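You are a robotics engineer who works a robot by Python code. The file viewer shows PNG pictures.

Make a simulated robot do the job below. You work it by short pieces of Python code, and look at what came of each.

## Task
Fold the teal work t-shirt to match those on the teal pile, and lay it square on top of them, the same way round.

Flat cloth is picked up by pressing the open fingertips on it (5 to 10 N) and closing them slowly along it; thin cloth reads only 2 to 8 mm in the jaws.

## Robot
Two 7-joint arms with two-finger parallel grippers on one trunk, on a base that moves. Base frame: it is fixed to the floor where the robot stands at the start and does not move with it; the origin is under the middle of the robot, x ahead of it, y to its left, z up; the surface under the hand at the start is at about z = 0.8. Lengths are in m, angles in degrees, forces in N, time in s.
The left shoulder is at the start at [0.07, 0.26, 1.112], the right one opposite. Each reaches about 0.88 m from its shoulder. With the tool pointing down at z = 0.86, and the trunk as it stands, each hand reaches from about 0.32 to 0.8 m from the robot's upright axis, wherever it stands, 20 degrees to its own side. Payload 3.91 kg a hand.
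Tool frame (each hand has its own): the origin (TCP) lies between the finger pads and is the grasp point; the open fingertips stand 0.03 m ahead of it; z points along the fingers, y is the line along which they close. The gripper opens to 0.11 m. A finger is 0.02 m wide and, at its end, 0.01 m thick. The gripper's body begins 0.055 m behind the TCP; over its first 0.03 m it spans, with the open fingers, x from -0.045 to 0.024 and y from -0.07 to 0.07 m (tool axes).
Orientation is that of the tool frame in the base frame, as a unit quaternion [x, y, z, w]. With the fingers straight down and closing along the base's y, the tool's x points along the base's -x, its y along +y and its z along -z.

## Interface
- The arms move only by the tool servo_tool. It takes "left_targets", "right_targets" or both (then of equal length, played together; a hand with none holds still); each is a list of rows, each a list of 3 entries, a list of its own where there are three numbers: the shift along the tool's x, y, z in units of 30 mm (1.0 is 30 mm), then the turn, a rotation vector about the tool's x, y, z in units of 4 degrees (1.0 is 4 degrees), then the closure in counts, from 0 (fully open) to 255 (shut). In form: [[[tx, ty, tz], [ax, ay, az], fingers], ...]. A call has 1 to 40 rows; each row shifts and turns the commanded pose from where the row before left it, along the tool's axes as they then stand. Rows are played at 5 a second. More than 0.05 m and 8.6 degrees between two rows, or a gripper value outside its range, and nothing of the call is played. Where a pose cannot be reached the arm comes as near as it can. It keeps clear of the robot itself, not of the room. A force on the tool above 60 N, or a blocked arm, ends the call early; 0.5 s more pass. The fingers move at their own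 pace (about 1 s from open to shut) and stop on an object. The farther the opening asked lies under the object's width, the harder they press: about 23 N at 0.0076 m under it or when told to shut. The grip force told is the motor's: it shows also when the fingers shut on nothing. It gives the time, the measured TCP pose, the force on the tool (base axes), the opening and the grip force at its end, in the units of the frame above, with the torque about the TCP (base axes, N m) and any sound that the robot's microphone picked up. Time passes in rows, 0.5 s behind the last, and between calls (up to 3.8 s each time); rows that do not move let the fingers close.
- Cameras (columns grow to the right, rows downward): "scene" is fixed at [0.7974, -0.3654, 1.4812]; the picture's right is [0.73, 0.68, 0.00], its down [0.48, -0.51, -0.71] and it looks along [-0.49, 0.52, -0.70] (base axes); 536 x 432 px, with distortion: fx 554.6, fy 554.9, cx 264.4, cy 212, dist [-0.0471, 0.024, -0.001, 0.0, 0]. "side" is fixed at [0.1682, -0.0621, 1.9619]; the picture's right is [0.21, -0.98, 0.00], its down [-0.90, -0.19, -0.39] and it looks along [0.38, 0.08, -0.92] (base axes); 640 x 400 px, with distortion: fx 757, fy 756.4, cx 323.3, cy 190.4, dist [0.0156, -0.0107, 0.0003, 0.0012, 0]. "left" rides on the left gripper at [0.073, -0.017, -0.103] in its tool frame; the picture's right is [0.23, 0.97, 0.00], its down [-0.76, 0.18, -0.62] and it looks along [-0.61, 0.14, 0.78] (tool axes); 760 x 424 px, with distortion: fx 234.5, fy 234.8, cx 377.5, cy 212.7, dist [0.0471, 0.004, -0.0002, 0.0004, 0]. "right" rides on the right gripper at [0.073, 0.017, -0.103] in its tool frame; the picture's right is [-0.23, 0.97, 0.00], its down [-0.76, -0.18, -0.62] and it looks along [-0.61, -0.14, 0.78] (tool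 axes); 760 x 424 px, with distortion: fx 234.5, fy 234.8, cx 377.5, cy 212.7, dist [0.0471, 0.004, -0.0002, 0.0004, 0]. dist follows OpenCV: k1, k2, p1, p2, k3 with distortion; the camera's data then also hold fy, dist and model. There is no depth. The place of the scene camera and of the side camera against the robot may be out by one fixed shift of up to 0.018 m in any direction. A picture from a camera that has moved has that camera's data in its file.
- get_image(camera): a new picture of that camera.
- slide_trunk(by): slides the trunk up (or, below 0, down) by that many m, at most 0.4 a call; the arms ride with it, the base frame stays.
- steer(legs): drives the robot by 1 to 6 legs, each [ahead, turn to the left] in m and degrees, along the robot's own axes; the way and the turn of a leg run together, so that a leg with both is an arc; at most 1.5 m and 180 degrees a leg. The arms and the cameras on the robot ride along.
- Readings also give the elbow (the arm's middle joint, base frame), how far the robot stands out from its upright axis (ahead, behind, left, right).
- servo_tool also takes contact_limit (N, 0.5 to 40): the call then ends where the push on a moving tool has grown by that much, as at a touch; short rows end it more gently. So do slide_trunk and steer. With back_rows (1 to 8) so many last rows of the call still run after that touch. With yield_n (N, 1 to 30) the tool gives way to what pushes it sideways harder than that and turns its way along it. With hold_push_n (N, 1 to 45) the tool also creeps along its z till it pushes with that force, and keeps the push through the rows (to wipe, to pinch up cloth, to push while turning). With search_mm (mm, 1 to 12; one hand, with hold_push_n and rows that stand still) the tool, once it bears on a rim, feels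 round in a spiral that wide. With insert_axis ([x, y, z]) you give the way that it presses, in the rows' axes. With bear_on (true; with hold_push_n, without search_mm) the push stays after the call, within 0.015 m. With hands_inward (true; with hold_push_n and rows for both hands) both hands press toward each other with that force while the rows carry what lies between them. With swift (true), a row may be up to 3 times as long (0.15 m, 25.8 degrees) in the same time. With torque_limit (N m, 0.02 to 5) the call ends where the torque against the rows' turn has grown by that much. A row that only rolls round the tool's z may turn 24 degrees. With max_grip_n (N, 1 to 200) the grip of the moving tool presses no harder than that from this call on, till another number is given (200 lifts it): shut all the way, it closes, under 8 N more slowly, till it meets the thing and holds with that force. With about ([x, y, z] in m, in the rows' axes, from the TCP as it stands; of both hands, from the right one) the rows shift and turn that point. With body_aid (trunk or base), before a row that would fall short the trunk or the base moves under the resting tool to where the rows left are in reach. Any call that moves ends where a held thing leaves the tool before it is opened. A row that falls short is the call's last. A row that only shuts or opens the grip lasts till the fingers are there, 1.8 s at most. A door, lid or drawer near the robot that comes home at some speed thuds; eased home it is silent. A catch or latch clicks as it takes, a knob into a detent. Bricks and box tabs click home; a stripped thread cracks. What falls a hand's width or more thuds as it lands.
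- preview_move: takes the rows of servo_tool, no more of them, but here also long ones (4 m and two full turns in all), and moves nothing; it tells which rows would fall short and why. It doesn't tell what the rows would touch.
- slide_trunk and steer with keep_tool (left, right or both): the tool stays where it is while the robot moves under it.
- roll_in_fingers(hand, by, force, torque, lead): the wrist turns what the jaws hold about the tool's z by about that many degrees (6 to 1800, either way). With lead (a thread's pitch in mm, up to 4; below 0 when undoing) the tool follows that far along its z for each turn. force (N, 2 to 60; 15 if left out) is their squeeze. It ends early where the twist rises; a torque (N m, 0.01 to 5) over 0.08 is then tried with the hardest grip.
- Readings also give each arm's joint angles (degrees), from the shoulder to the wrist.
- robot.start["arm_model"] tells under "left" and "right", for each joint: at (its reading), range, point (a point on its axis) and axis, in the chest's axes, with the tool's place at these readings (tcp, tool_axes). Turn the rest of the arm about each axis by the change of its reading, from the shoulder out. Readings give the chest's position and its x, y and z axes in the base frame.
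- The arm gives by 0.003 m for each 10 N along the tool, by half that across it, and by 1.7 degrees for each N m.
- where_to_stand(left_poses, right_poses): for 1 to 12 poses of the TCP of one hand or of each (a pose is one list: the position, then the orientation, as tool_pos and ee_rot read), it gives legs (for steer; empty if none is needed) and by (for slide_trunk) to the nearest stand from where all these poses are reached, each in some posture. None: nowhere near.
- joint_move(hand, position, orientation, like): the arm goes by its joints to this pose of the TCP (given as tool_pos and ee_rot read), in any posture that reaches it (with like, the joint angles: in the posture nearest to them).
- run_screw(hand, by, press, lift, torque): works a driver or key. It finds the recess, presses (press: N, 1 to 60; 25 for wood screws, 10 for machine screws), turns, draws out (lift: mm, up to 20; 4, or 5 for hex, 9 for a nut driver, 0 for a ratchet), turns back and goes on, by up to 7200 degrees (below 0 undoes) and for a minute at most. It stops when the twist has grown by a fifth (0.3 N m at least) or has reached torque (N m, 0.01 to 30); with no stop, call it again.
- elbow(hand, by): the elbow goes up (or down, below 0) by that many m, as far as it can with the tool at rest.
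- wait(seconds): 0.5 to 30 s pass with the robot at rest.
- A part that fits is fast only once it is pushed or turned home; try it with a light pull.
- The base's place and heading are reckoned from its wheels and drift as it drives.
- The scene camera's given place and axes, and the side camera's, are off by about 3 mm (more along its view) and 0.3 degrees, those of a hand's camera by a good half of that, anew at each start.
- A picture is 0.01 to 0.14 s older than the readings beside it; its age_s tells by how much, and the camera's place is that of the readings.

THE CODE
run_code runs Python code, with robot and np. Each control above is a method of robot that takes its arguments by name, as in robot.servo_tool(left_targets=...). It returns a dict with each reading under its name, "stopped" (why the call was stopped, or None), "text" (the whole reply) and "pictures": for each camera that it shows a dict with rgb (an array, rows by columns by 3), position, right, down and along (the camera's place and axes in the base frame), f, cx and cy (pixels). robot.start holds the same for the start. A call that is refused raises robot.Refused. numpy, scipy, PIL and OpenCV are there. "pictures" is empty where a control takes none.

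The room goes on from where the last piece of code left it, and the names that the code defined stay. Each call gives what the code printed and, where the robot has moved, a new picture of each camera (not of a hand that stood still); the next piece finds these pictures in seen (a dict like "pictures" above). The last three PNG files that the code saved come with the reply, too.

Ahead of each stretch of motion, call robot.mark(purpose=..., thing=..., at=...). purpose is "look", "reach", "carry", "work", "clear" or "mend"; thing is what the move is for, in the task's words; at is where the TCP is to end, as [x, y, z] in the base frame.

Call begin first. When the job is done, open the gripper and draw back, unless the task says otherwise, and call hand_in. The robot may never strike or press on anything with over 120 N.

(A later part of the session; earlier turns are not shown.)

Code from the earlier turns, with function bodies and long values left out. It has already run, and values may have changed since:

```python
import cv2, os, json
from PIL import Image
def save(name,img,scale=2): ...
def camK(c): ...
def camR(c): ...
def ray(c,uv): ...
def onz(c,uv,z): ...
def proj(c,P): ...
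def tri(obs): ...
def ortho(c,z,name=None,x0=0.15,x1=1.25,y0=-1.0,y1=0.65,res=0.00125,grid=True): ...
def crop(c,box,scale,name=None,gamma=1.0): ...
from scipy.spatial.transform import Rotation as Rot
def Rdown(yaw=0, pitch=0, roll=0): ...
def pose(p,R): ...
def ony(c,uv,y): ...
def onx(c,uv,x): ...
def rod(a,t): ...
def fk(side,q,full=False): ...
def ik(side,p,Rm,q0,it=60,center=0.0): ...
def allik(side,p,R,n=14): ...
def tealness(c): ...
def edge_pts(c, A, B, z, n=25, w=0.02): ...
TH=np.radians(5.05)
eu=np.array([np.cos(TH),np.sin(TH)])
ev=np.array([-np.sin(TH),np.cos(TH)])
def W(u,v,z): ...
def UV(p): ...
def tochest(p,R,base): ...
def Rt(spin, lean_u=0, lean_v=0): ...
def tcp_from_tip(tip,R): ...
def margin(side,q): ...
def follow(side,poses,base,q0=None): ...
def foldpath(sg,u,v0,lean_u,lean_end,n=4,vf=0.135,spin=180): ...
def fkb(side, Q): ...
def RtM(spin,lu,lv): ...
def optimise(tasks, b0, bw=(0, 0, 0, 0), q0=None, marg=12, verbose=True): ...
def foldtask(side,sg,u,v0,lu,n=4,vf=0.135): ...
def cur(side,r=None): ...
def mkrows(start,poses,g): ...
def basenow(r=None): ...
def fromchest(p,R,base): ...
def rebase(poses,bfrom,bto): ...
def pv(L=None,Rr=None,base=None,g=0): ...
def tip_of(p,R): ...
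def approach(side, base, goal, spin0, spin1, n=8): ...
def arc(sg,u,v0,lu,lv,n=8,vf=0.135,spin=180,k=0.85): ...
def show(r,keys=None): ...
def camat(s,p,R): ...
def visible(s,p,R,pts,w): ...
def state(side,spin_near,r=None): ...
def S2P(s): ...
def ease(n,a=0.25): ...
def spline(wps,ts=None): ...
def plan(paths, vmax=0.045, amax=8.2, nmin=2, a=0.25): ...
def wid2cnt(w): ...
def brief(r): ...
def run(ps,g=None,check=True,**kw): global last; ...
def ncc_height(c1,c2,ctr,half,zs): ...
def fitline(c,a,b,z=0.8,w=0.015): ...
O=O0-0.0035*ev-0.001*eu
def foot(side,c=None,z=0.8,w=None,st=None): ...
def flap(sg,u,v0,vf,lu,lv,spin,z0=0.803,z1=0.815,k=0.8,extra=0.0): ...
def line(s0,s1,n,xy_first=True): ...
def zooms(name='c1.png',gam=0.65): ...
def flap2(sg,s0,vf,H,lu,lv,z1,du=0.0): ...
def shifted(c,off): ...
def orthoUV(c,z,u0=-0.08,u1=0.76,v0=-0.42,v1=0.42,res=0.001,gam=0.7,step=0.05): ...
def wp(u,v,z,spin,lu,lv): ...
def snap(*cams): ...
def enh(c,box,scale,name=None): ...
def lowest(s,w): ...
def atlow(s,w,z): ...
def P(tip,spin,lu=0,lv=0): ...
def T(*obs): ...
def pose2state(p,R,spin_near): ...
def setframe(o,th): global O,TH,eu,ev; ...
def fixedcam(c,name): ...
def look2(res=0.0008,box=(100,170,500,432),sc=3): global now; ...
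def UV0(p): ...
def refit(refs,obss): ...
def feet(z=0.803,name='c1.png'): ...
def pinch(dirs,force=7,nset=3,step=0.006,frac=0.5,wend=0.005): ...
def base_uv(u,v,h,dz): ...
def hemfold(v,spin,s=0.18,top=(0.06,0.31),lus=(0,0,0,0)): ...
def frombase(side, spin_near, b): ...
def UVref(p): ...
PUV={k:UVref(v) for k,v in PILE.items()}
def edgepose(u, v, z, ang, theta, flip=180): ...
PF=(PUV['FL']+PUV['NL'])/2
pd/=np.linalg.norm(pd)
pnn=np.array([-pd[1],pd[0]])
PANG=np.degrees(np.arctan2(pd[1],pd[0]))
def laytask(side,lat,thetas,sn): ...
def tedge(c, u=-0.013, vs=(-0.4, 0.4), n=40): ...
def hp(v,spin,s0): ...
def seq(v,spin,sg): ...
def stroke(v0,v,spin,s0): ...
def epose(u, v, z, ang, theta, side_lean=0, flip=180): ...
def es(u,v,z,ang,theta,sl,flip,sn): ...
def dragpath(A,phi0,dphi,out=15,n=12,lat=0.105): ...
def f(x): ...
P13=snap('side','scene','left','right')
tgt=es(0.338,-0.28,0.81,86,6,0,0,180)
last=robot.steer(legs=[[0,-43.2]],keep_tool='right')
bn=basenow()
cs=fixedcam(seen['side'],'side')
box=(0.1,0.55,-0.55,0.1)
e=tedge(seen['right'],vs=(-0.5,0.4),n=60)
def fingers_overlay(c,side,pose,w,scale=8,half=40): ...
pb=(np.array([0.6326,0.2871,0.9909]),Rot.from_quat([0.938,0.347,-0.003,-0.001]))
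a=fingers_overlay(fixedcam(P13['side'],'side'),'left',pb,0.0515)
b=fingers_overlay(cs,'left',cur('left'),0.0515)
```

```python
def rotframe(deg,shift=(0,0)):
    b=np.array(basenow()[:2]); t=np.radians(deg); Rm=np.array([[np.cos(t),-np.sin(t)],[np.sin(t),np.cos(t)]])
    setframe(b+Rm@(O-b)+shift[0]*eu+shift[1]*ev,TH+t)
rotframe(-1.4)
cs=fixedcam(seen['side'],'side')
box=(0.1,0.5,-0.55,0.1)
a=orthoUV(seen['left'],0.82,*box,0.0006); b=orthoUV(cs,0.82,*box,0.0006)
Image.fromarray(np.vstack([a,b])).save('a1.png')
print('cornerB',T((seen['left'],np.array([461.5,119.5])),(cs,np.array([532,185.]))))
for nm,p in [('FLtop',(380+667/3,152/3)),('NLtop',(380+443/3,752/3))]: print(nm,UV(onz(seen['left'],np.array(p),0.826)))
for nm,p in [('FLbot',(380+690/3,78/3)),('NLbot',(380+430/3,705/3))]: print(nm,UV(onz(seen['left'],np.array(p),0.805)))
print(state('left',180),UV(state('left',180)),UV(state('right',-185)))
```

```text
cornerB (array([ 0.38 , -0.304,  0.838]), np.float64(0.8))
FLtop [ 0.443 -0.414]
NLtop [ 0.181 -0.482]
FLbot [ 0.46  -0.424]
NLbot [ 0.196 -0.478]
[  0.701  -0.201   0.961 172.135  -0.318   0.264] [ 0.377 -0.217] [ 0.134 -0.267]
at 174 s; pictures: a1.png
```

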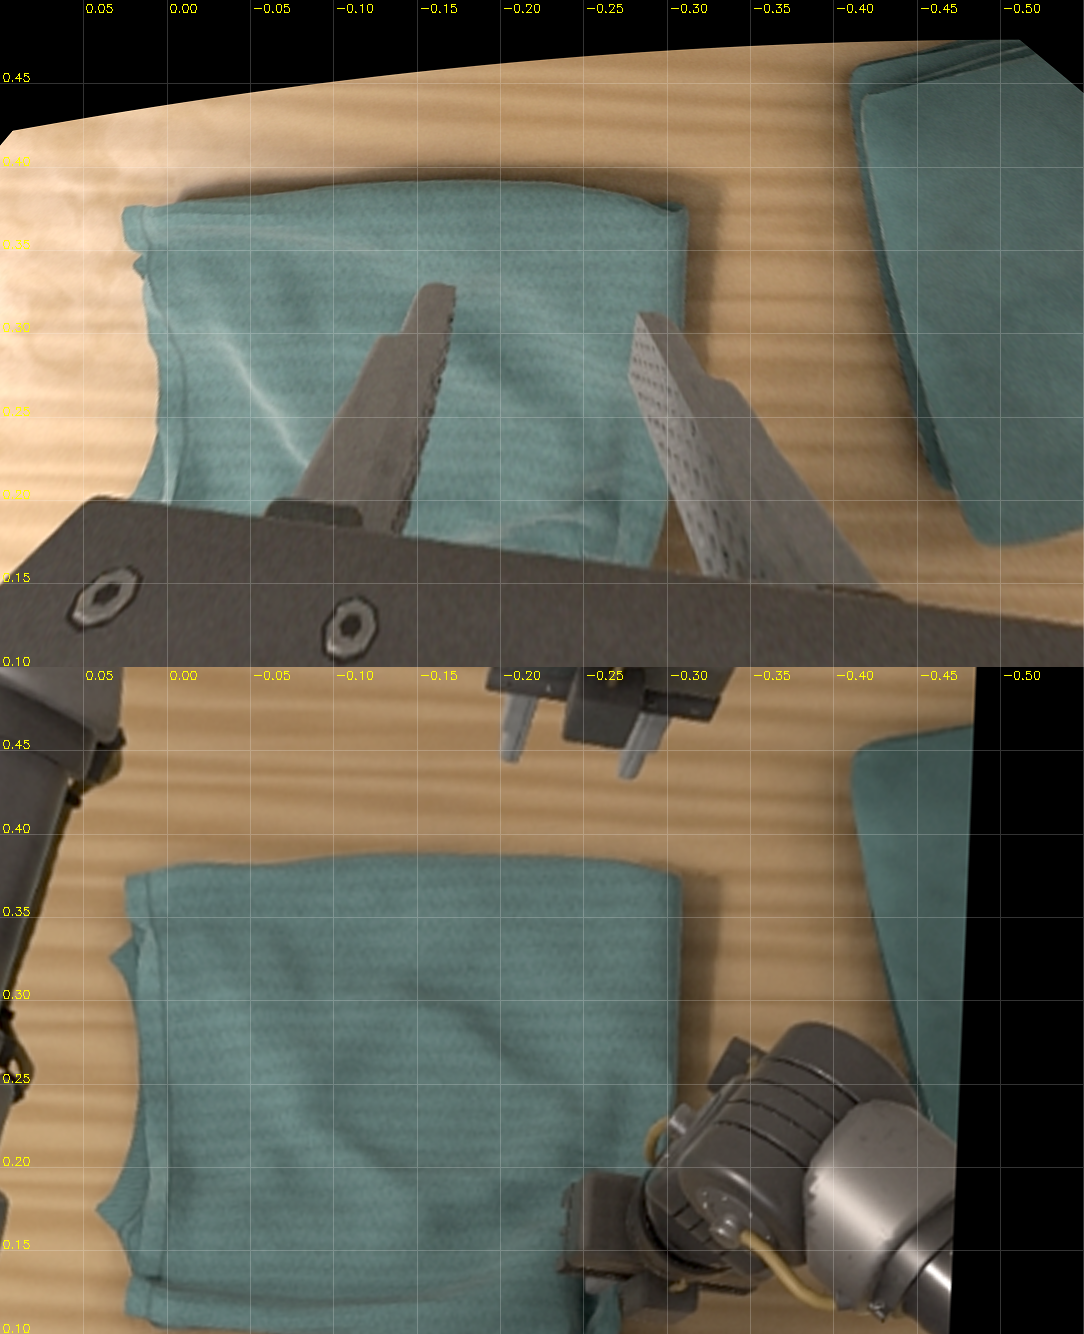

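```python
gL=es(0.338,-0.288,0.81,88,6,0,0,180)
s0=state('left',180); pre=gL.copy(); pre[2]=0.845; mid=gL.copy(); mid[2]=0.895; mid[:2]=0.85*gL[:2]+0.15*s0[:2]
ps=plan({'left':spline([s0,mid,pre])},vmax=0.04); print(len(ps['left']))
run(ps)
n=feet(0.803)
```

```text
5
t 176.1 stopped: None
  left tip [ 0.667 -0.274  0.845] uv [ 0.338 -0.288] F [0.3, 0.1, -0.2] w 0.0515 gf 0.2 q [99.0, 9.9, -123.3, 66.3, -70.2, 21.4, 7.2]
  right tip [ 0.462 -0.268  0.815] uv [ 0.134 -0.267] F [-0.1, -0.9, -0.1] w 0.0047 gf 22.9 q [92.9, -8.3, -109.5, 86.2, -65.0, 7.3, -33.1]
  > left joints allow a turn about the tool's z of: [190.0, -170.0]
  base [  0.068  -0.041 -38.911   0.061]
at 176 s; pictures: scene, left, side, c1.png
```

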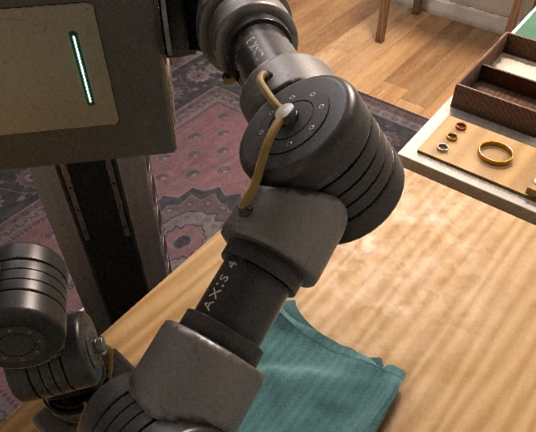

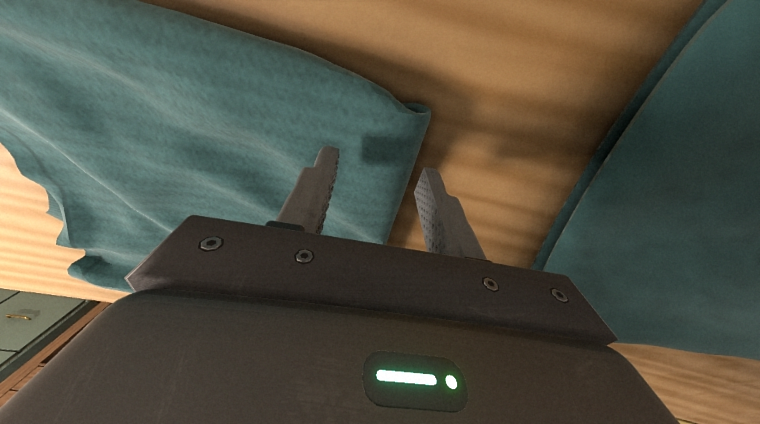

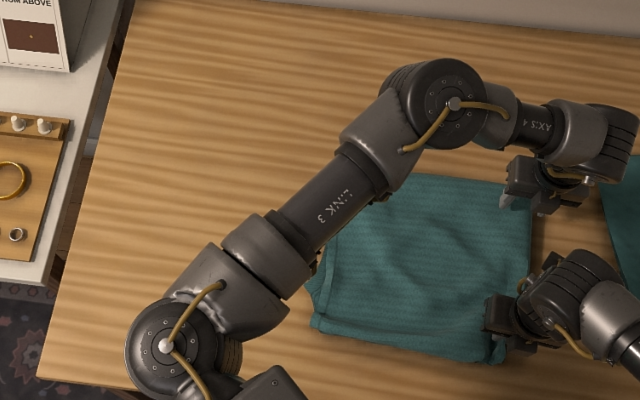

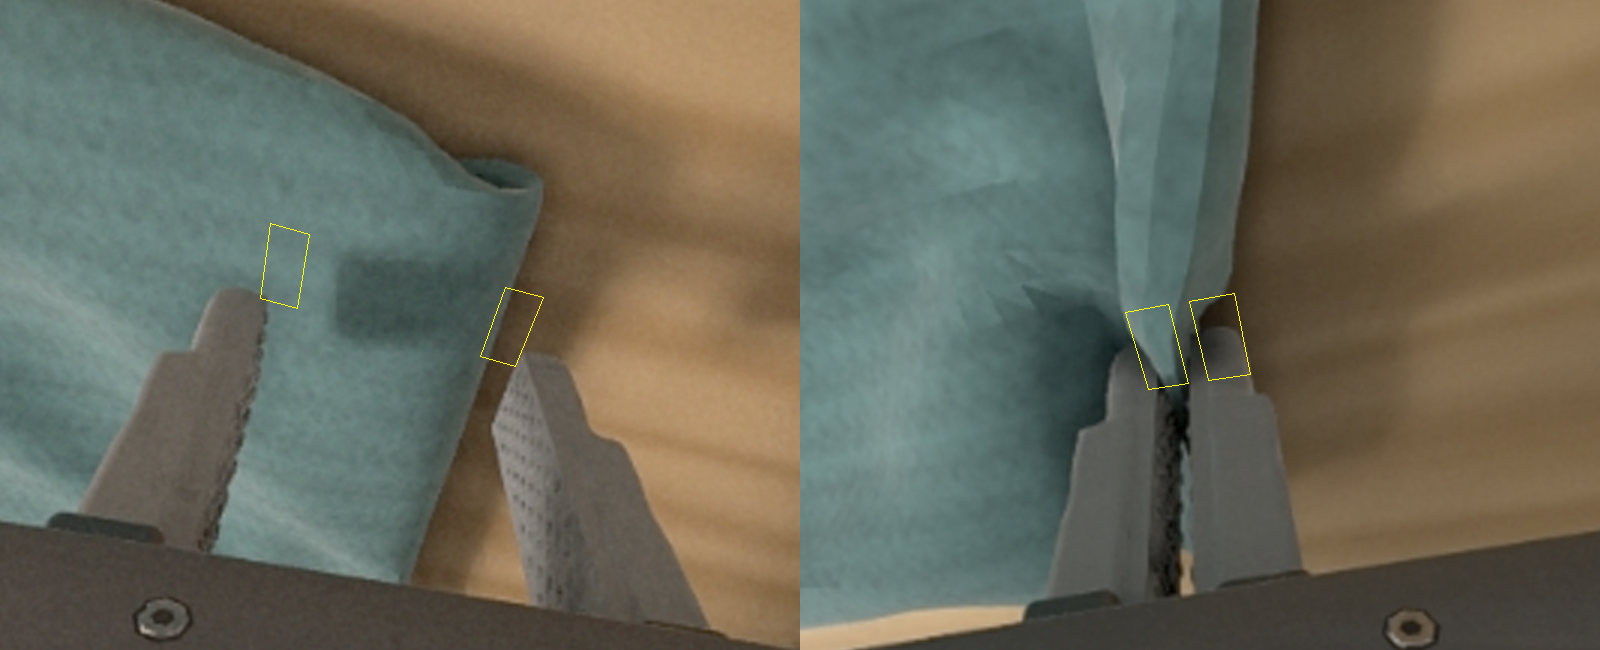

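```python
s0=state('left',180); s1=es(0.338,-0.290,0.800,88,6,0,0,180)
r=run({'left':line(s0,s1,9)},contact_limit=3)
z=state('left',180)[2]; print(z)
n=feet(0.803,'c0.png')
if z<0.813:
    a=np.radians(88); d=np.cos(a)*eu+np.sin(a)*ev
    pinch({'left':d},force=5,nset=2,frac=0.45,wend=0.009)
    n=feet(0.803)
```

```text
t 178.6 stopped: stopped in row 9 (left hand): the force on the tool changed by as much as was asked; the commanded pose now lies on the row's line, as far along as the tool got
  left tip [ 0.668 -0.276  0.806] uv [ 0.338 -0.289] F [0.0, 0.1, 2.3] w 0.0516 gf 1.0 q [94.8, 8.7, -124.3, 62.6, -67.9, 19.9, 6.2]
  right tip [ 0.462 -0.268  0.815] uv [ 0.134 -0.267] F [0.0, -1.1, 0.1] w 0.0047 gf 23.1 q [92.9, -8.3, -109.5, 86.2, -65.0, 7.3, -33.1]
  > left joints allow a turn about the tool's z of: [190.0, -170.0]
  > stopped in row 9 (left hand): the force on the tool changed by as much as was asked; the commanded pose now lies on the row's line, as far along as the tool got
  base [  0.068  -0.041 -38.911   0.061]
0.8064751522399412
t 181.2 stopped: None
  left tip [ 0.667 -0.258  0.808] uv [ 0.338 -0.271] F [-0.6, -1.1, 4.1] w 0.0079 gf 21.7 q [95.5, 12.3, -123.1, 68.5, -68.0, 17.1, 8.1]
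  right tip [ 0.462 -0.268  0.815] uv [ 0.133 -0.267] F [0.5, -0.7, 0.2] w 0.0047 gf 23.1 q [92.9, -8.3, -109.5, 86.2, -65.0, 7.3, -33.1]
  > left joints allow a turn about the tool's z of: [190.0, -170.0]
  base [  0.068  -0.041 -38.924   0.061]
at 181 s; pictures: scene, left, side, c0.png, c1.png
```

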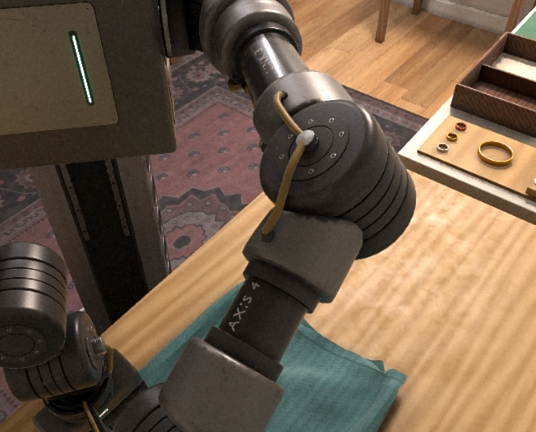

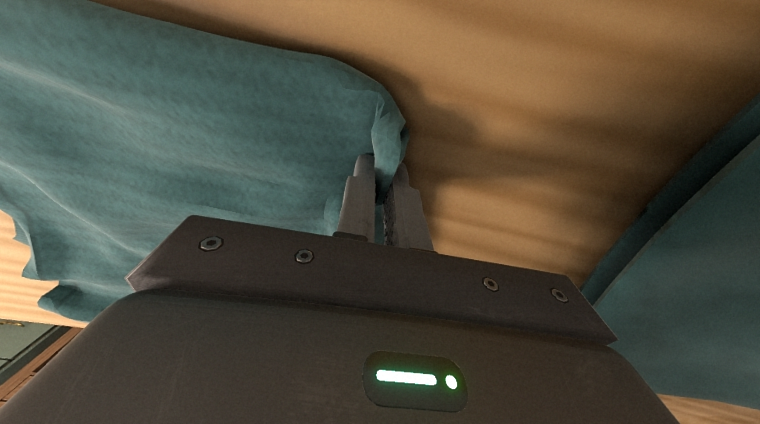

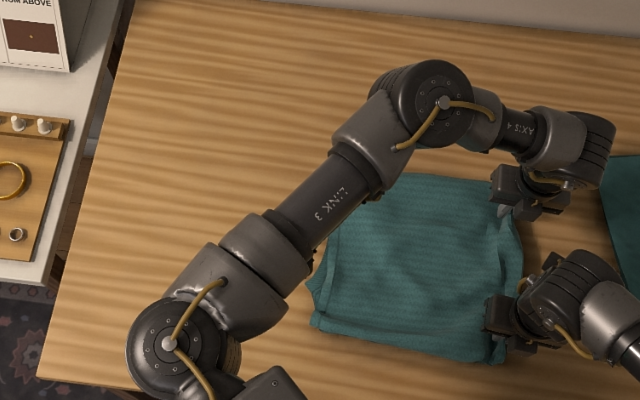

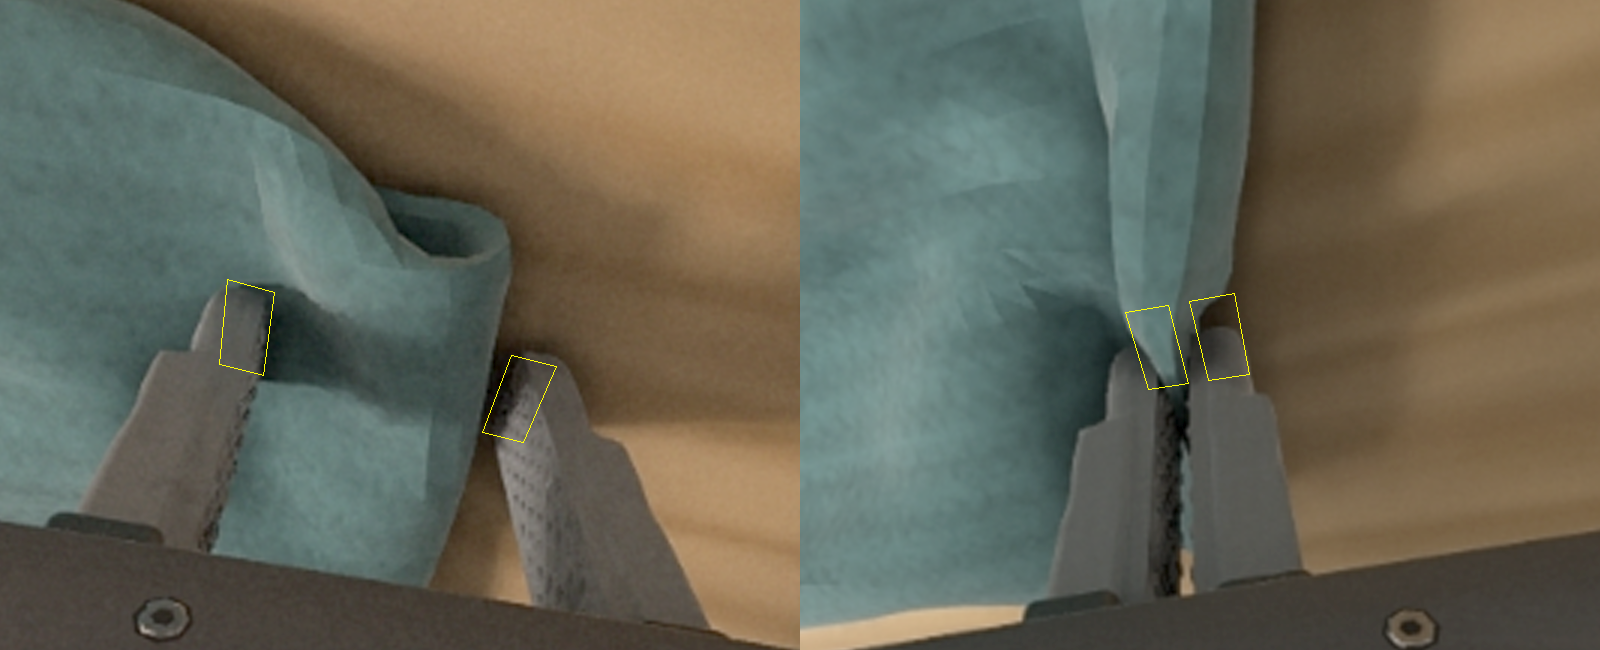

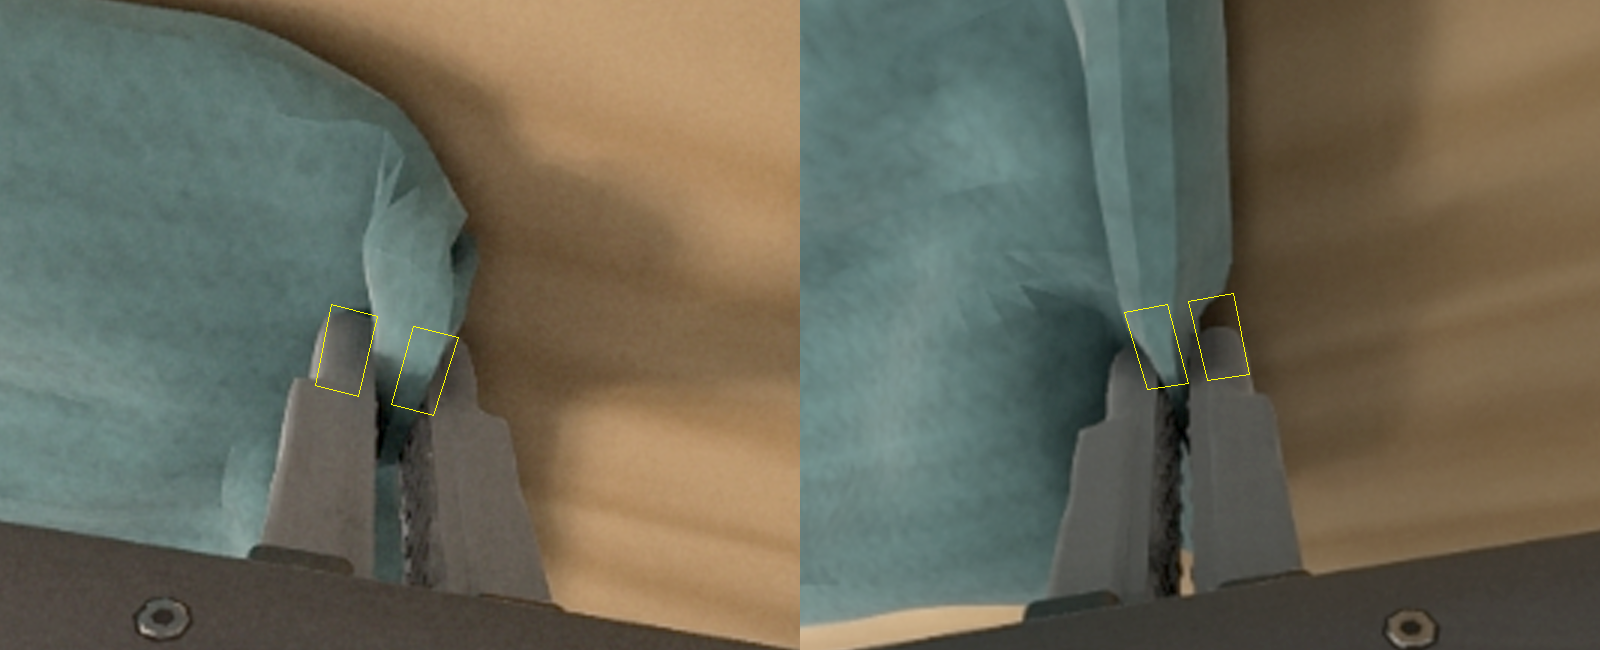

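```python
bn=basenow(); bu=UV(bn); hh=bn[2]-np.degrees(TH); print(bu,hh,bn[3])
def basefwd(d,turn=0,dz=None):
    # arc of length d with the turn
    t=np.radians(turn); h=np.radians(hh)
    ch=d if abs(t)<1e-6 else 2*d/t*np.sin(t/2)
    return base_uv(bu[0]+ch*np.cos(h+t/2),bu[1]+ch*np.sin(h+t/2),hh+turn,bn[3] if dz is None else dz)
HS=0.1025
def laystate(side,a,z,th,lat=0,dsp=0):
    q=PF+a*pd+(lat+(HS if side=='left' else -HS))*pnn
    return es(q[0],q[1],z,PANG+dsp,th,0,180,180 if side=='left' else -180)
sL=state('left',180); sR=state('right',-185)
def chain(B,thL,thR,zs=1.17):
    out={}
    for side,s0,th in (('left',sL,thL),('right',sR,thR)):
        up=s0.copy(); up[2]=zs; up[4]=0; up[5]=-20
        lift=[S2P(s0+(up-s0)*t) for t in (0.25,0.5,0.75,1)]
        key=[laystate(side,0.38,zs,th[0]),laystate(side,0.28,1.105,th[1]),laystate(side,0.15,0.97,th[2]),laystate(side,0.03,0.84,th[3])]
        u2=pose2state(*rebase([lift[-1]],bn,B)[0],180 if side=='left' else -180)
        f=spline([u2,key[0]]); g=spline(key)
        lay=[S2P(f(t)) for t in np.linspace(0,1,7)[1:]]+[S2P(g(t)) for t in np.linspace(0,1,11)[1:]]
        out[side]=lift+rebase(lay,B,bn)
    return out
for d,turn in ((0.21,0),(0.21,-6),(0.21,6)):
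  for thL,thR in (((55,50,42,33),(45,40,30,18)),((55,52,48,42),(45,42,38,32))):
    B=basefwd(d,turn); o=chain(B,thL,thR)
    print(d,turn,thL,thR,UV(B),pv(o['left'],o['right'],g=255))
```

```text
[-0.243 -0.011] -43.11900024037392 0.060900000000000176
0.21 0 (55, 50, 42, 33) (45, 40, 30, 18) [-0.09  -0.155] left hand would fall short: row 10 (row 10: joint 3 at its end (1 is at the shoulder); short by 0.005 m and 0.0 degrees; another posture of the arm reaches the last pose; with body_aid the robot looks for a place from which the rows are in reach)
right hand would fall short: row 4, 5, 6 (row 4: the arm would meet the robot's body; short by 0.085 m and 6.0 degrees; another posture of the arm reaches the last pose; with body_aid the robot looks for a place from which the rows are in reach)
0.21 0 (55, 52, 48, 42) (45, 42, 38, 32) [-0.09  -0.155] left hand would fall short: row 10 (row 10: joint 3 at its end (1 is at the shoulder); short by 0.005 m and 0.0 degrees; another posture of the arm reaches the last pose; with body_aid the robot looks for a place from which the rows are in reach)
right hand would fall short: row 4, 5, 6 (row 4: the arm would meet the robot's body; short by 0.085 m and 6.0 degrees; another posture of the arm reaches the last pose; with body_aid the robot looks for a place from which the rows are in reach)
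0.21 -6 (55, 50, 42, 33) (45, 40, 30, 18) [-0.098 -0.163] right hand would fall short: row 4, 5, 6, 7 (row 4: the arm would meet the robot's body; short by 0.085 m and 6.0 degrees; another posture of the arm reaches the last pose; with body_aid the robot looks for a place from which the rows are in reach)
0.21 -6 (55, 52, 48, 42) (45, 42, 38, 32) [-0.098 -0.163] right hand would fall short: row 4, 5, 6, 7 (row 4: the arm would meet the robot's body; short by 0.085 m and 6.0 degrees; another posture of the arm reaches the last pose; with body_aid the robot looks for a place from which the rows are in reach)
0.21 6 (55, 50, 42, 33) (45, 40, 30, 18) [-0.083 -0.147] left hand would fall short: row 10 (row 10: joint 3 at its end (1 is at the shoulder); short by 0.055 m and 4.0 degrees; the last pose is in reach with the trunk moved by -0.05 m; with body_aid the robot looks for a place from which the rows are in reach)
right hand would fall short: row 4, 5 (row 4: the arm would meet the robot's body; short by 0.085 m and 6.0 degrees; another posture of the arm reaches the last pose; with body_aid the robot looks for a place from which the rows are in reach)
0.21 6 (55, 52, 48, 42) (45, 42, 38, 32) [-0.083 -0.147] left hand would fall short: row 10 (row 10: joint 3 at its end (1 is at the shoulder); short by 0.055 m and 4.0 degrees; another posture of the arm reaches the last pose; with body_aid the robot looks for a place from which the rows are in reach)
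right hand would fall short: row 4, 5 (row 4: the arm would meet the robot's body; short by 0.085 m and 6.0 degrees; another posture of the arm reaches the last pose; with body_aid the robot looks for a place from which the rows are in reach)
at 181 s; pictures: scene, side
```

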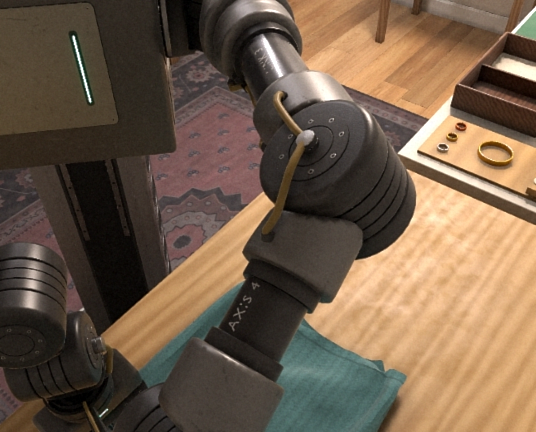

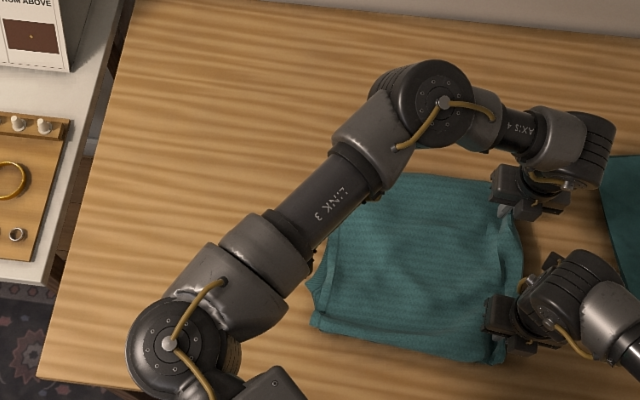

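```python
def chain(B,thL,thR,zs=1.17,a0=0.38,fwd=(0.0,0.06,0.2,0.55),zz=(0.92,1.03,1.12,1.165),ret=False):
    out={}; fs={}
    for side,s0,th in (('left',sL,thL),('right',sR,thR)):
        key=[laystate(side,a0,zs,th[0]),laystate(side,0.28,1.105,th[1]),laystate(side,0.15,0.97,th[2]),laystate(side,0.03,0.84,th[3])]
        e=pose2state(*rebase([S2P(key[0])],B,bn)[0],180 if side=='left' else -180)
        ws=[s0]
        for fr,z,fl in zip(fwd,zz,(0.12,0.3,0.5,0.75)):
            s=s0+(e-s0)*fr; s[2]=z; s[4:]=s0[4:]+(e-s0)[4:]*fl; ws.append(s)
        ws.append(e); fs[side]=spline(ws,[0,0.17,0.35,0.53,0.75,1])
        g=spline(key)
        out[side]=[S2P(fs[side](t)) for t in np.linspace(0,1,13)[1:]]+rebase([S2P(g(t)) for t in np.linspace(0,1,11)[1:]],B,bn)
    return fs if ret else out
for d,turn in ((0.21,-4),(0.21,-8),(0.19,-8)):
  for thL,thR in (((55,52,48,42),(45,42,38,32)),((55,55,52,50),(45,45,45,45))):
    B=basefwd(d,turn); o=chain(B,thL,thR)
    print(d,turn,thL,thR,UV(B),pv(o['left'],o['right'],g=255))
```

```text
0.21 -4 (55, 52, 48, 42) (45, 42, 38, 32) [-0.095 -0.16 ] every row is in reach
0.21 -4 (55, 55, 52, 50) (45, 45, 45, 45) [-0.095 -0.16 ] right hand would fall short: row 20, 21, 22 (row 20: the arm would meet the robot's body; short by 0.012 m and 0.0 degrees; the last pose is in reach with the trunk moved by 0.15 m; with body_aid the robot looks for a place from which the rows are in reach)
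0.21 -8 (55, 52, 48, 42) (45, 42, 38, 32) [-0.101 -0.165] right hand would fall short: row 22 (row 22: joint 2, 5 at its end (1 is at the shoulder); short by 0.025 m and 1.0 degrees; the last pose is in reach with the trunk moved by 0.1 m; with body_aid the robot looks for a place from which the rows are in reach)
0.21 -8 (55, 55, 52, 50) (45, 45, 45, 45) [-0.101 -0.165] right hand would fall short: row 20, 21, 22 (row 20: the arm would meet the robot's body; short by 0.044 m and 0.0 degrees; the last pose is in reach with the trunk moved by 0.1 m; with body_aid the robot looks for a place from which the rows are in reach)
0.19 -8 (55, 52, 48, 42) (45, 42, 38, 32) [-0.114 -0.151] every row is in reach
0.19 -8 (55, 55, 52, 50) (45, 45, 45, 45) [-0.114 -0.151] right hand would fall short: row 20, 21, 22 (row 20: the arm would meet the robot's body; short by 0.035 m and 0.0 degrees; the last pose is in reach with the trunk moved by 0.1 m; with body_aid the robot looks for a place from which the rows are in reach)
at 181 s; pictures: scene, side
```

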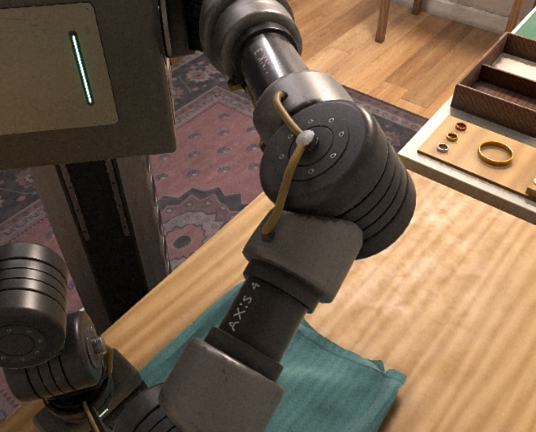

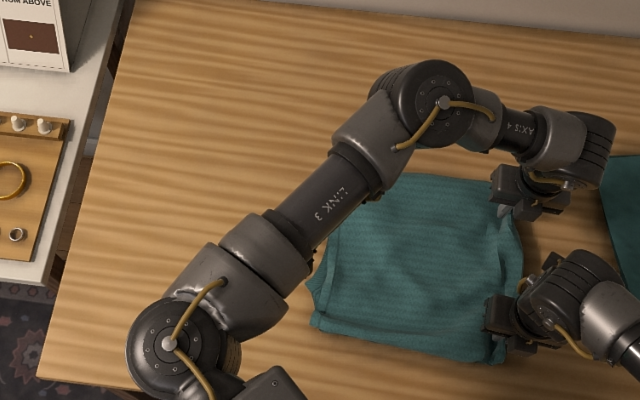

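```python
def chain2(d,turn,by,thL,thR,zs=1.17,a0=0.38,ret=False,aend=0.03):
    B1=(bn[0],bn[1],bn[2],bn[3]+by); B=basefwd(d,turn,bn[3]+by); out={}; fs={}
    for side,s0,th in (('left',sL,thL),('right',sR,thR)):
        s0=s0.copy(); s0[2]+=by
        key=[laystate(side,a0,zs,th[0]),laystate(side,0.28,1.105,th[1]),laystate(side,0.15,0.97,th[2]),laystate(side,aend,0.84,th[3])]
        e=pose2state(*rebase([S2P(key[0])],B,B1)[0],180 if side=='left' else -180)
        ws=[s0]
        for fr,fz,fl in zip((0.0,0.06,0.2,0.55),(0.29,0.6,0.86,0.985),(0.12,0.3,0.5,0.75)):
            s=s0+(e-s0)*fr; s[2]=s0[2]+(e[2]-s0[2])*fz; s[4:]=s0[4:]+(e-s0)[4:]*fl; ws.append(s)
        ws.append(e); fs[side]=spline(ws,[0,0.17,0.35,0.53,0.75,1])
        g=spline(key)
        out[side]=rebase([S2P(fs[side](t)) for t in np.linspace(0,1,13)[1:]],B1,bn)+rebase([S2P(g(t)) for t in np.linspace(0,1,11)[1:]],B,bn)
    return fs if ret else out
for d,turn,by in ((0.21,-4,0.06),(0.21,-4,0.12),(0.21,-8,0.06),(0.21,-8,0.12),(0.21,-12,0.12)):
  for thL,thR in (((55,52,48,45),(45,42,40,40)),((58,55,52,50),(50,48,48,48))):
    o=chain2(d,turn,by,thL,thR,aend=0.015)
    print(d,turn,by,thL,thR,pv(o['left'],o['right'],g=255)[:420])
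```

```text
0.21 -4 0.06 (55, 52, 48, 45) (45, 42, 40, 40) right hand would fall short: row 21, 22 (row 21: joint 2, 5 at its end (1 is at the shoulder); short by 0.03 m and 0.0 degrees; the last pose is in reach with the trunk moved by 0.05 m; with body_aid the robot looks for a place from which the rows are in reach)
0.21 -4 0.06 (58, 55, 52, 50) (50, 48, 48, 48) right hand would fall short: row 20, 21, 22 (row 20: joint 2, 5 at its end (1 is at the shoulder); short by 0.05 m and 0.0 degrees; the last pose is in reach with the trunk moved by 0.1 m; with body_aid the robot looks for a place from which the rows are in reach)
0.21 -4 0.12 (55, 52, 48, 45) (45, 42, 40, 40) right hand would fall short: row 21, 22 (row 21: joint 2, 5 at its end (1 is at the shoulder); short by 0.035 m and 0.0 degrees; another posture of the arm reaches the last pose; with body_aid the robot looks for a place from which the rows are in reach)
0.21 -4 0.12 (58, 55, 52, 50) (50, 48, 48, 48) right hand would fall short: row 19, 20, 21, 22 (row 19: joint 2, 5 at its end (1 is at the shoulder); short by 0.01 m and 0.0 degrees; the last pose is in reach with the trunk moved by 0.05 m; with body_aid the robot looks for a place from which the rows are in reach)
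0.21 -8 0.06 (55, 52, 48, 45) (45, 42, 40, 40) right hand would fall short: row 20, 21, 22 (row 20: joint 2, 5 at its end (1 is at the shoulder); short by 0.014 m and 0.0 degrees; the last pose is in reach with the trunk moved by 0.05 m; with body_aid the robot looks for a place from which the rows are in reach)
0.21 -8 0.06 (58, 55, 52, 50) (50, 48, 48, 48) right hand would fall short: row 19, 20, 21, 22 (row 19: joint 2, 5 at its end (1 is at the shoulder); short by 0.032 m and 0.0 degrees; the last pose is in reach with the trunk moved by 0.05 m; with body_aid the robot looks for a place from which the rows are in reach)
0.21 -8 0.12 (55, 52, 48, 45) (45, 42, 40, 40) right hand would fall short: row 20, 21, 22 (row 20: joint 2, 5 at its end (1 is at the shoulder); short by 0.021 m and 0.0 degrees; another posture of the arm reaches the last pose; with body_aid the robot looks for a place from which the rows are in reach)
0.21 -8 0.12 (58, 55, 52, 50) (50, 48, 48, 48) right hand would fall short: row 19, 20, 21, 22 (row 19: joint 2, 5 at its end (1 is at the shoulder); short by 0.039 m and 1.0 degrees; another posture of the arm reaches the last pose; with body_aid the robot looks for a place from which the rows are in reach)
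0.21 -12 0.12 (55, 52, 48, 45) (45, 42, 40, 40) right hand would fall short: row 19, 20, 21, 22 (row 19: joint 2, 5 at its end (1 is at the shoulder); short by 0.013 m and 0.0 degrees; another posture of the arm reaches the last pose; with body_aid the robot looks for a place from which the rows are in reach)
0.21 -12 0.12 (58, 55, 52, 50) (50, 48, 48, 48) right hand would fall short: row 18, 19, 20, 21, 22 (row 18: joint 2, 5 at its end (1 is at the shoulder); short by 0.032 m and 0.0 degrees; another posture of the arm reaches the last pose; with body_aid the robot looks for a place from which the rows are in reach)
at 181 s; pictures: scene, side
```

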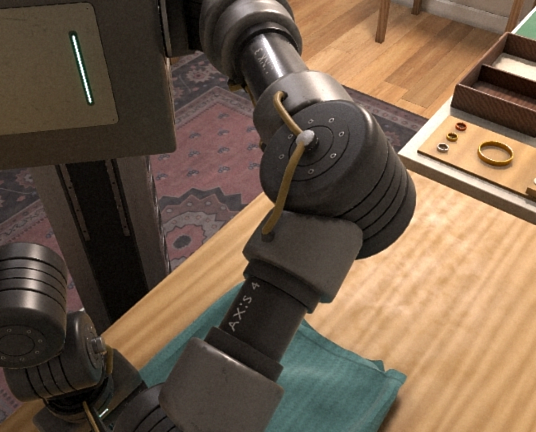

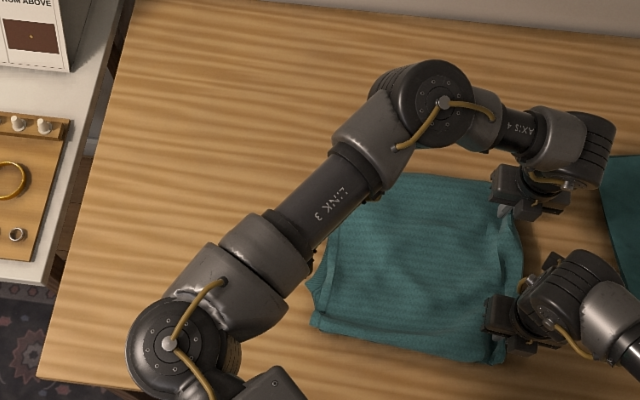

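```python
def short(t):
    import re
    if 'every row' in t: return 'OK'
    return ' | '.join(l[:5]+' '+re.search(r'row ([\d, ]+) \(',l).group(1)+' '+re.search(r'short by [\d.]+ m',l).group(0) for l in t.split('\n') if 'fall short' in l)
for d,turn,by in ((0.21,-2,0),(0.19,-4,0),(0.17,-4,0),(0.17,-8,0),(0.15,-8,0),(0.15,-12,0),(0.17,-8,0.05),(0.13,-12,0)):
  for thL,thR in (((58,55,50,45),(45,42,38,32)),((58,55,50,45),(45,42,40,40))):
    o=chain2(d,turn,by,thL,thR,aend=0.015)
    print(d,turn,by,thR,short(pv(o['left'],o['right'],g=255)))
```

```text
0.21 -2 0 (45, 42, 38, 32) OK
0.21 -2 0 (45, 42, 40, 40) right 22 short by 0.051 m
0.19 -4 0 (45, 42, 38, 32) OK
0.19 -4 0 (45, 42, 40, 40) right 22 short by 0.051 m
0.17 -4 0 (45, 42, 38, 32) left  12 short by 0.018 m
0.17 -4 0 (45, 42, 40, 40) left  12 short by 0.018 m | right 22 short by 0.038 m
0.17 -8 0 (45, 42, 38, 32) right 12, 22 short by 0.032 m
0.17 -8 0 (45, 42, 40, 40) right 12, 21, 22 short by 0.032 m
0.15 -8 0 (45, 42, 38, 32) left  12 short by 0.016 m | right 11, 12, 13 short by 0.036 m
0.15 -8 0 (45, 42, 40, 40) left  12 short by 0.016 m | right 11, 12, 13, 21, 22 short by 0.036 m
0.15 -12 0 (45, 42, 38, 32) right 9, 10, 11, 12, 13, 14, 21, 22 short by 0.029 m
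0.15 -12 0 (45, 42, 40, 40) right 9, 10, 11, 12, 13, 14, 20, 21, 22 short by 0.029 m
0.17 -8 0.05 (45, 42, 38, 32) right 22 short by 0.021 m
0.17 -8 0.05 (45, 42, 40, 40) right 21, 22 short by 0.036 m
0.13 -12 0 (45, 42, 38, 32) left  12 short by 0.017 m | right 9, 10, 11, 12, 13, 14, 15, 21, 22 short by 0.039 m
0.13 -12 0 (45, 42, 40, 40) left  12 short by 0.017 m | right 9, 10, 11, 12, 13, 14, 15, 20, 21, 22 short by 0.039 m
at 181 s; pictures: scene, side
```

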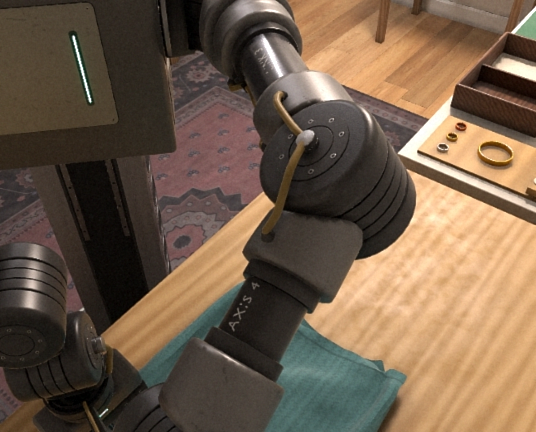

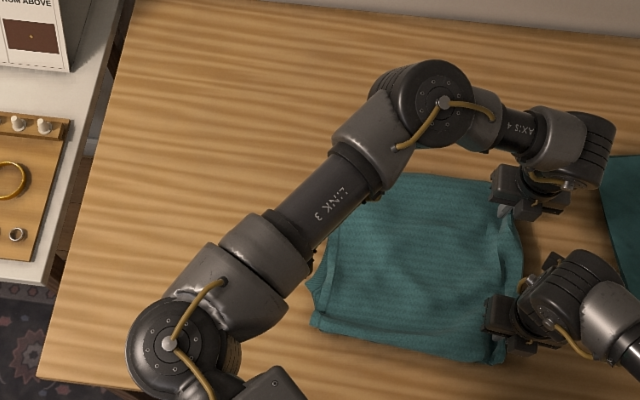

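```python
DRV=(0.205,-3); thL=(56,52,46,40); thR=(45,42,38,30)
o=chain2(*DRV,0,thL,thR,aend=0.015); print(short(pv(o['left'],o['right'],g=255)))
fs=chain2(*DRV,0,thL,thR,ret=True)
for t in np.linspace(0,1,11):
    a,b=fs['left'](t),fs['right'](t); print(round(t,1),UV(a),UV(b),a[2:].round(2),b[2:].round(2),round(np.linalg.norm(a[:3]-b[:3]),4))
T1=0.62
robot.mark(purpose='carry',thing='teal work t-shirt',at=[float(x) for x in S2P(laystate('left',0.03,0.84,40))[0]])
ps=plan({s:(lambda t,s=s:fs[s](T1*t)) for s in fs},vmax=0.03); print(len(ps['left']))
run(ps)
```

```text
OK
0.0 [ 0.338 -0.271] [ 0.133 -0.267] [  0.81 178.     0.32   5.96] [   0.82 -184.61    0.82    6.14] 0.205
0.1 [ 0.338 -0.271] [ 0.133 -0.267] [  0.87 178.     1.18   1.98] [   0.88 -184.61    1.51    2.88] 0.205
0.2 [ 0.338 -0.272] [ 0.134 -0.268] [  0.93 178.03   2.24  -2.94] [   0.94 -184.57    2.37   -1.16] 0.2049
0.3 [ 0.34  -0.284] [ 0.135 -0.282] [  1.   178.41   3.55  -9.07] [   1.   -184.02    3.43   -6.19] 0.2046
0.4 [ 0.342 -0.302] [ 0.138 -0.303] [  1.05 179.     4.96 -15.59] [   1.06 -183.18    4.57  -11.54] 0.2042
0.5 [ 0.346 -0.33 ] [ 0.143 -0.336] [  1.11 179.92   6.42 -22.42] [   1.11 -181.85    5.76  -17.15] 0.2036
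0.6 [ 0.352 -0.372] [ 0.149 -0.385] [  1.14 181.29   7.92 -29.36] [   1.14 -179.87    6.96  -22.85] 0.203
0.7 [ 0.36  -0.431] [ 0.158 -0.455] [  1.16 183.21   9.42 -36.36] [   1.16 -177.09    8.18  -28.6 ] 0.2026
0.8 [ 0.367 -0.49 ] [ 0.168 -0.525] [  1.17 185.15  10.83 -42.9 ] [   1.17 -174.28    9.32  -33.97] 0.2027
0.9 [ 0.376 -0.552] [ 0.177 -0.598] [  1.17 187.15  12.16 -49.08] [   1.17 -171.39   10.4   -39.04] 0.2035
1.0 [ 0.384 -0.616] [ 0.187 -0.673] [  1.17 189.26  13.41 -54.91] [   1.17 -168.36   11.41  -43.83] 0.205
17
t 185.9 stopped: None
  left tip [ 0.691 -0.367  1.142] uv [ 0.354 -0.382] F [0.4, -0.2, -0.7] w 0.0074 gf 20.9 q [120.5, 22.7, -103.3, 78.8, -65.0, 13.5, 19.7]
  right tip [ 0.49  -0.398  1.144] uv [ 0.151 -0.398] F [0.0, -0.5, -1.0] w 0.0047 gf 23.1 q [140.5, -11.5, -119.8, 84.4, -70.6, 32.2, -47.0]
  > left joints allow a turn about the tool's z of: [210.0, -160.0]
  > right joints allow a turn about the tool's z of: [220.0, -80.0]
  base [  0.068  -0.041 -38.911   0.061]
at 186 s; pictures: scene, right, left, side
```

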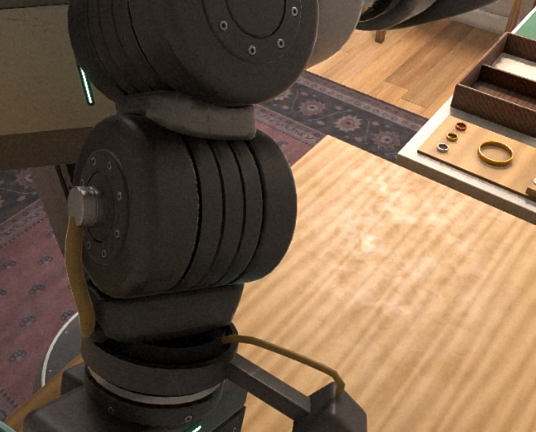

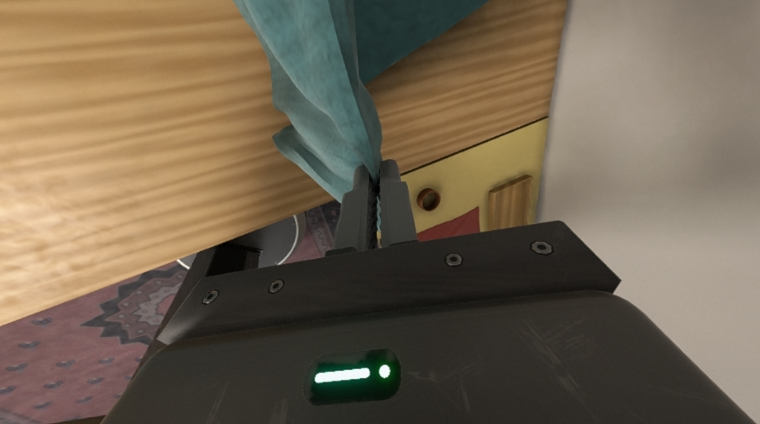

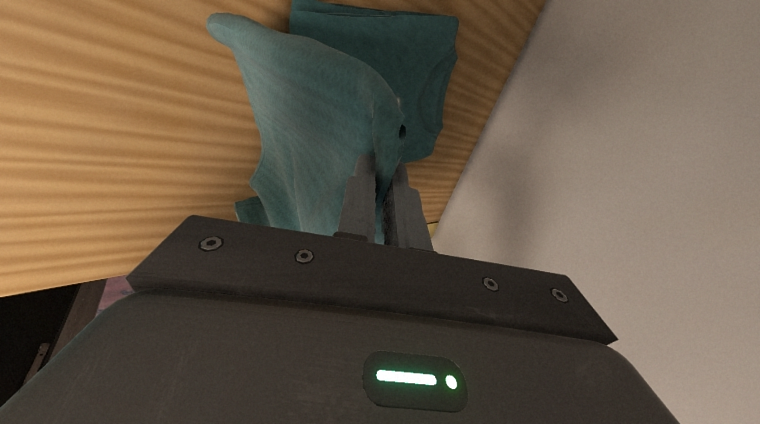

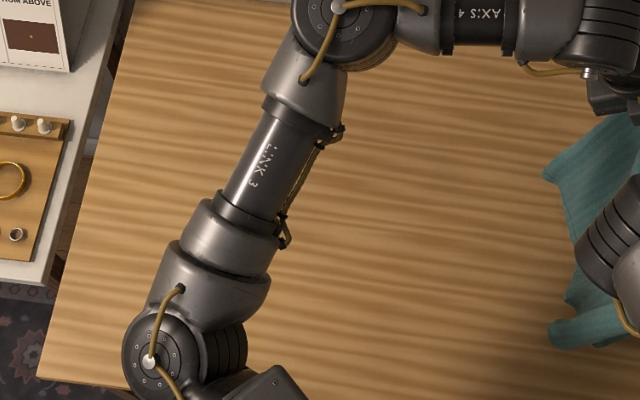

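```python
n=snap('side','left','right'); cs=fixedcam(n['side'],'side')
enh(n['left'],(190,0,470,260),4,'a1.png'); enh(n['right'],(220,0,500,240),4,'a2.png'); enh(n['side'],(510,90,640,370),4,'a3.png')
```

```text
at 187 s; pictures: a1.png, a2.png, a3.png
```

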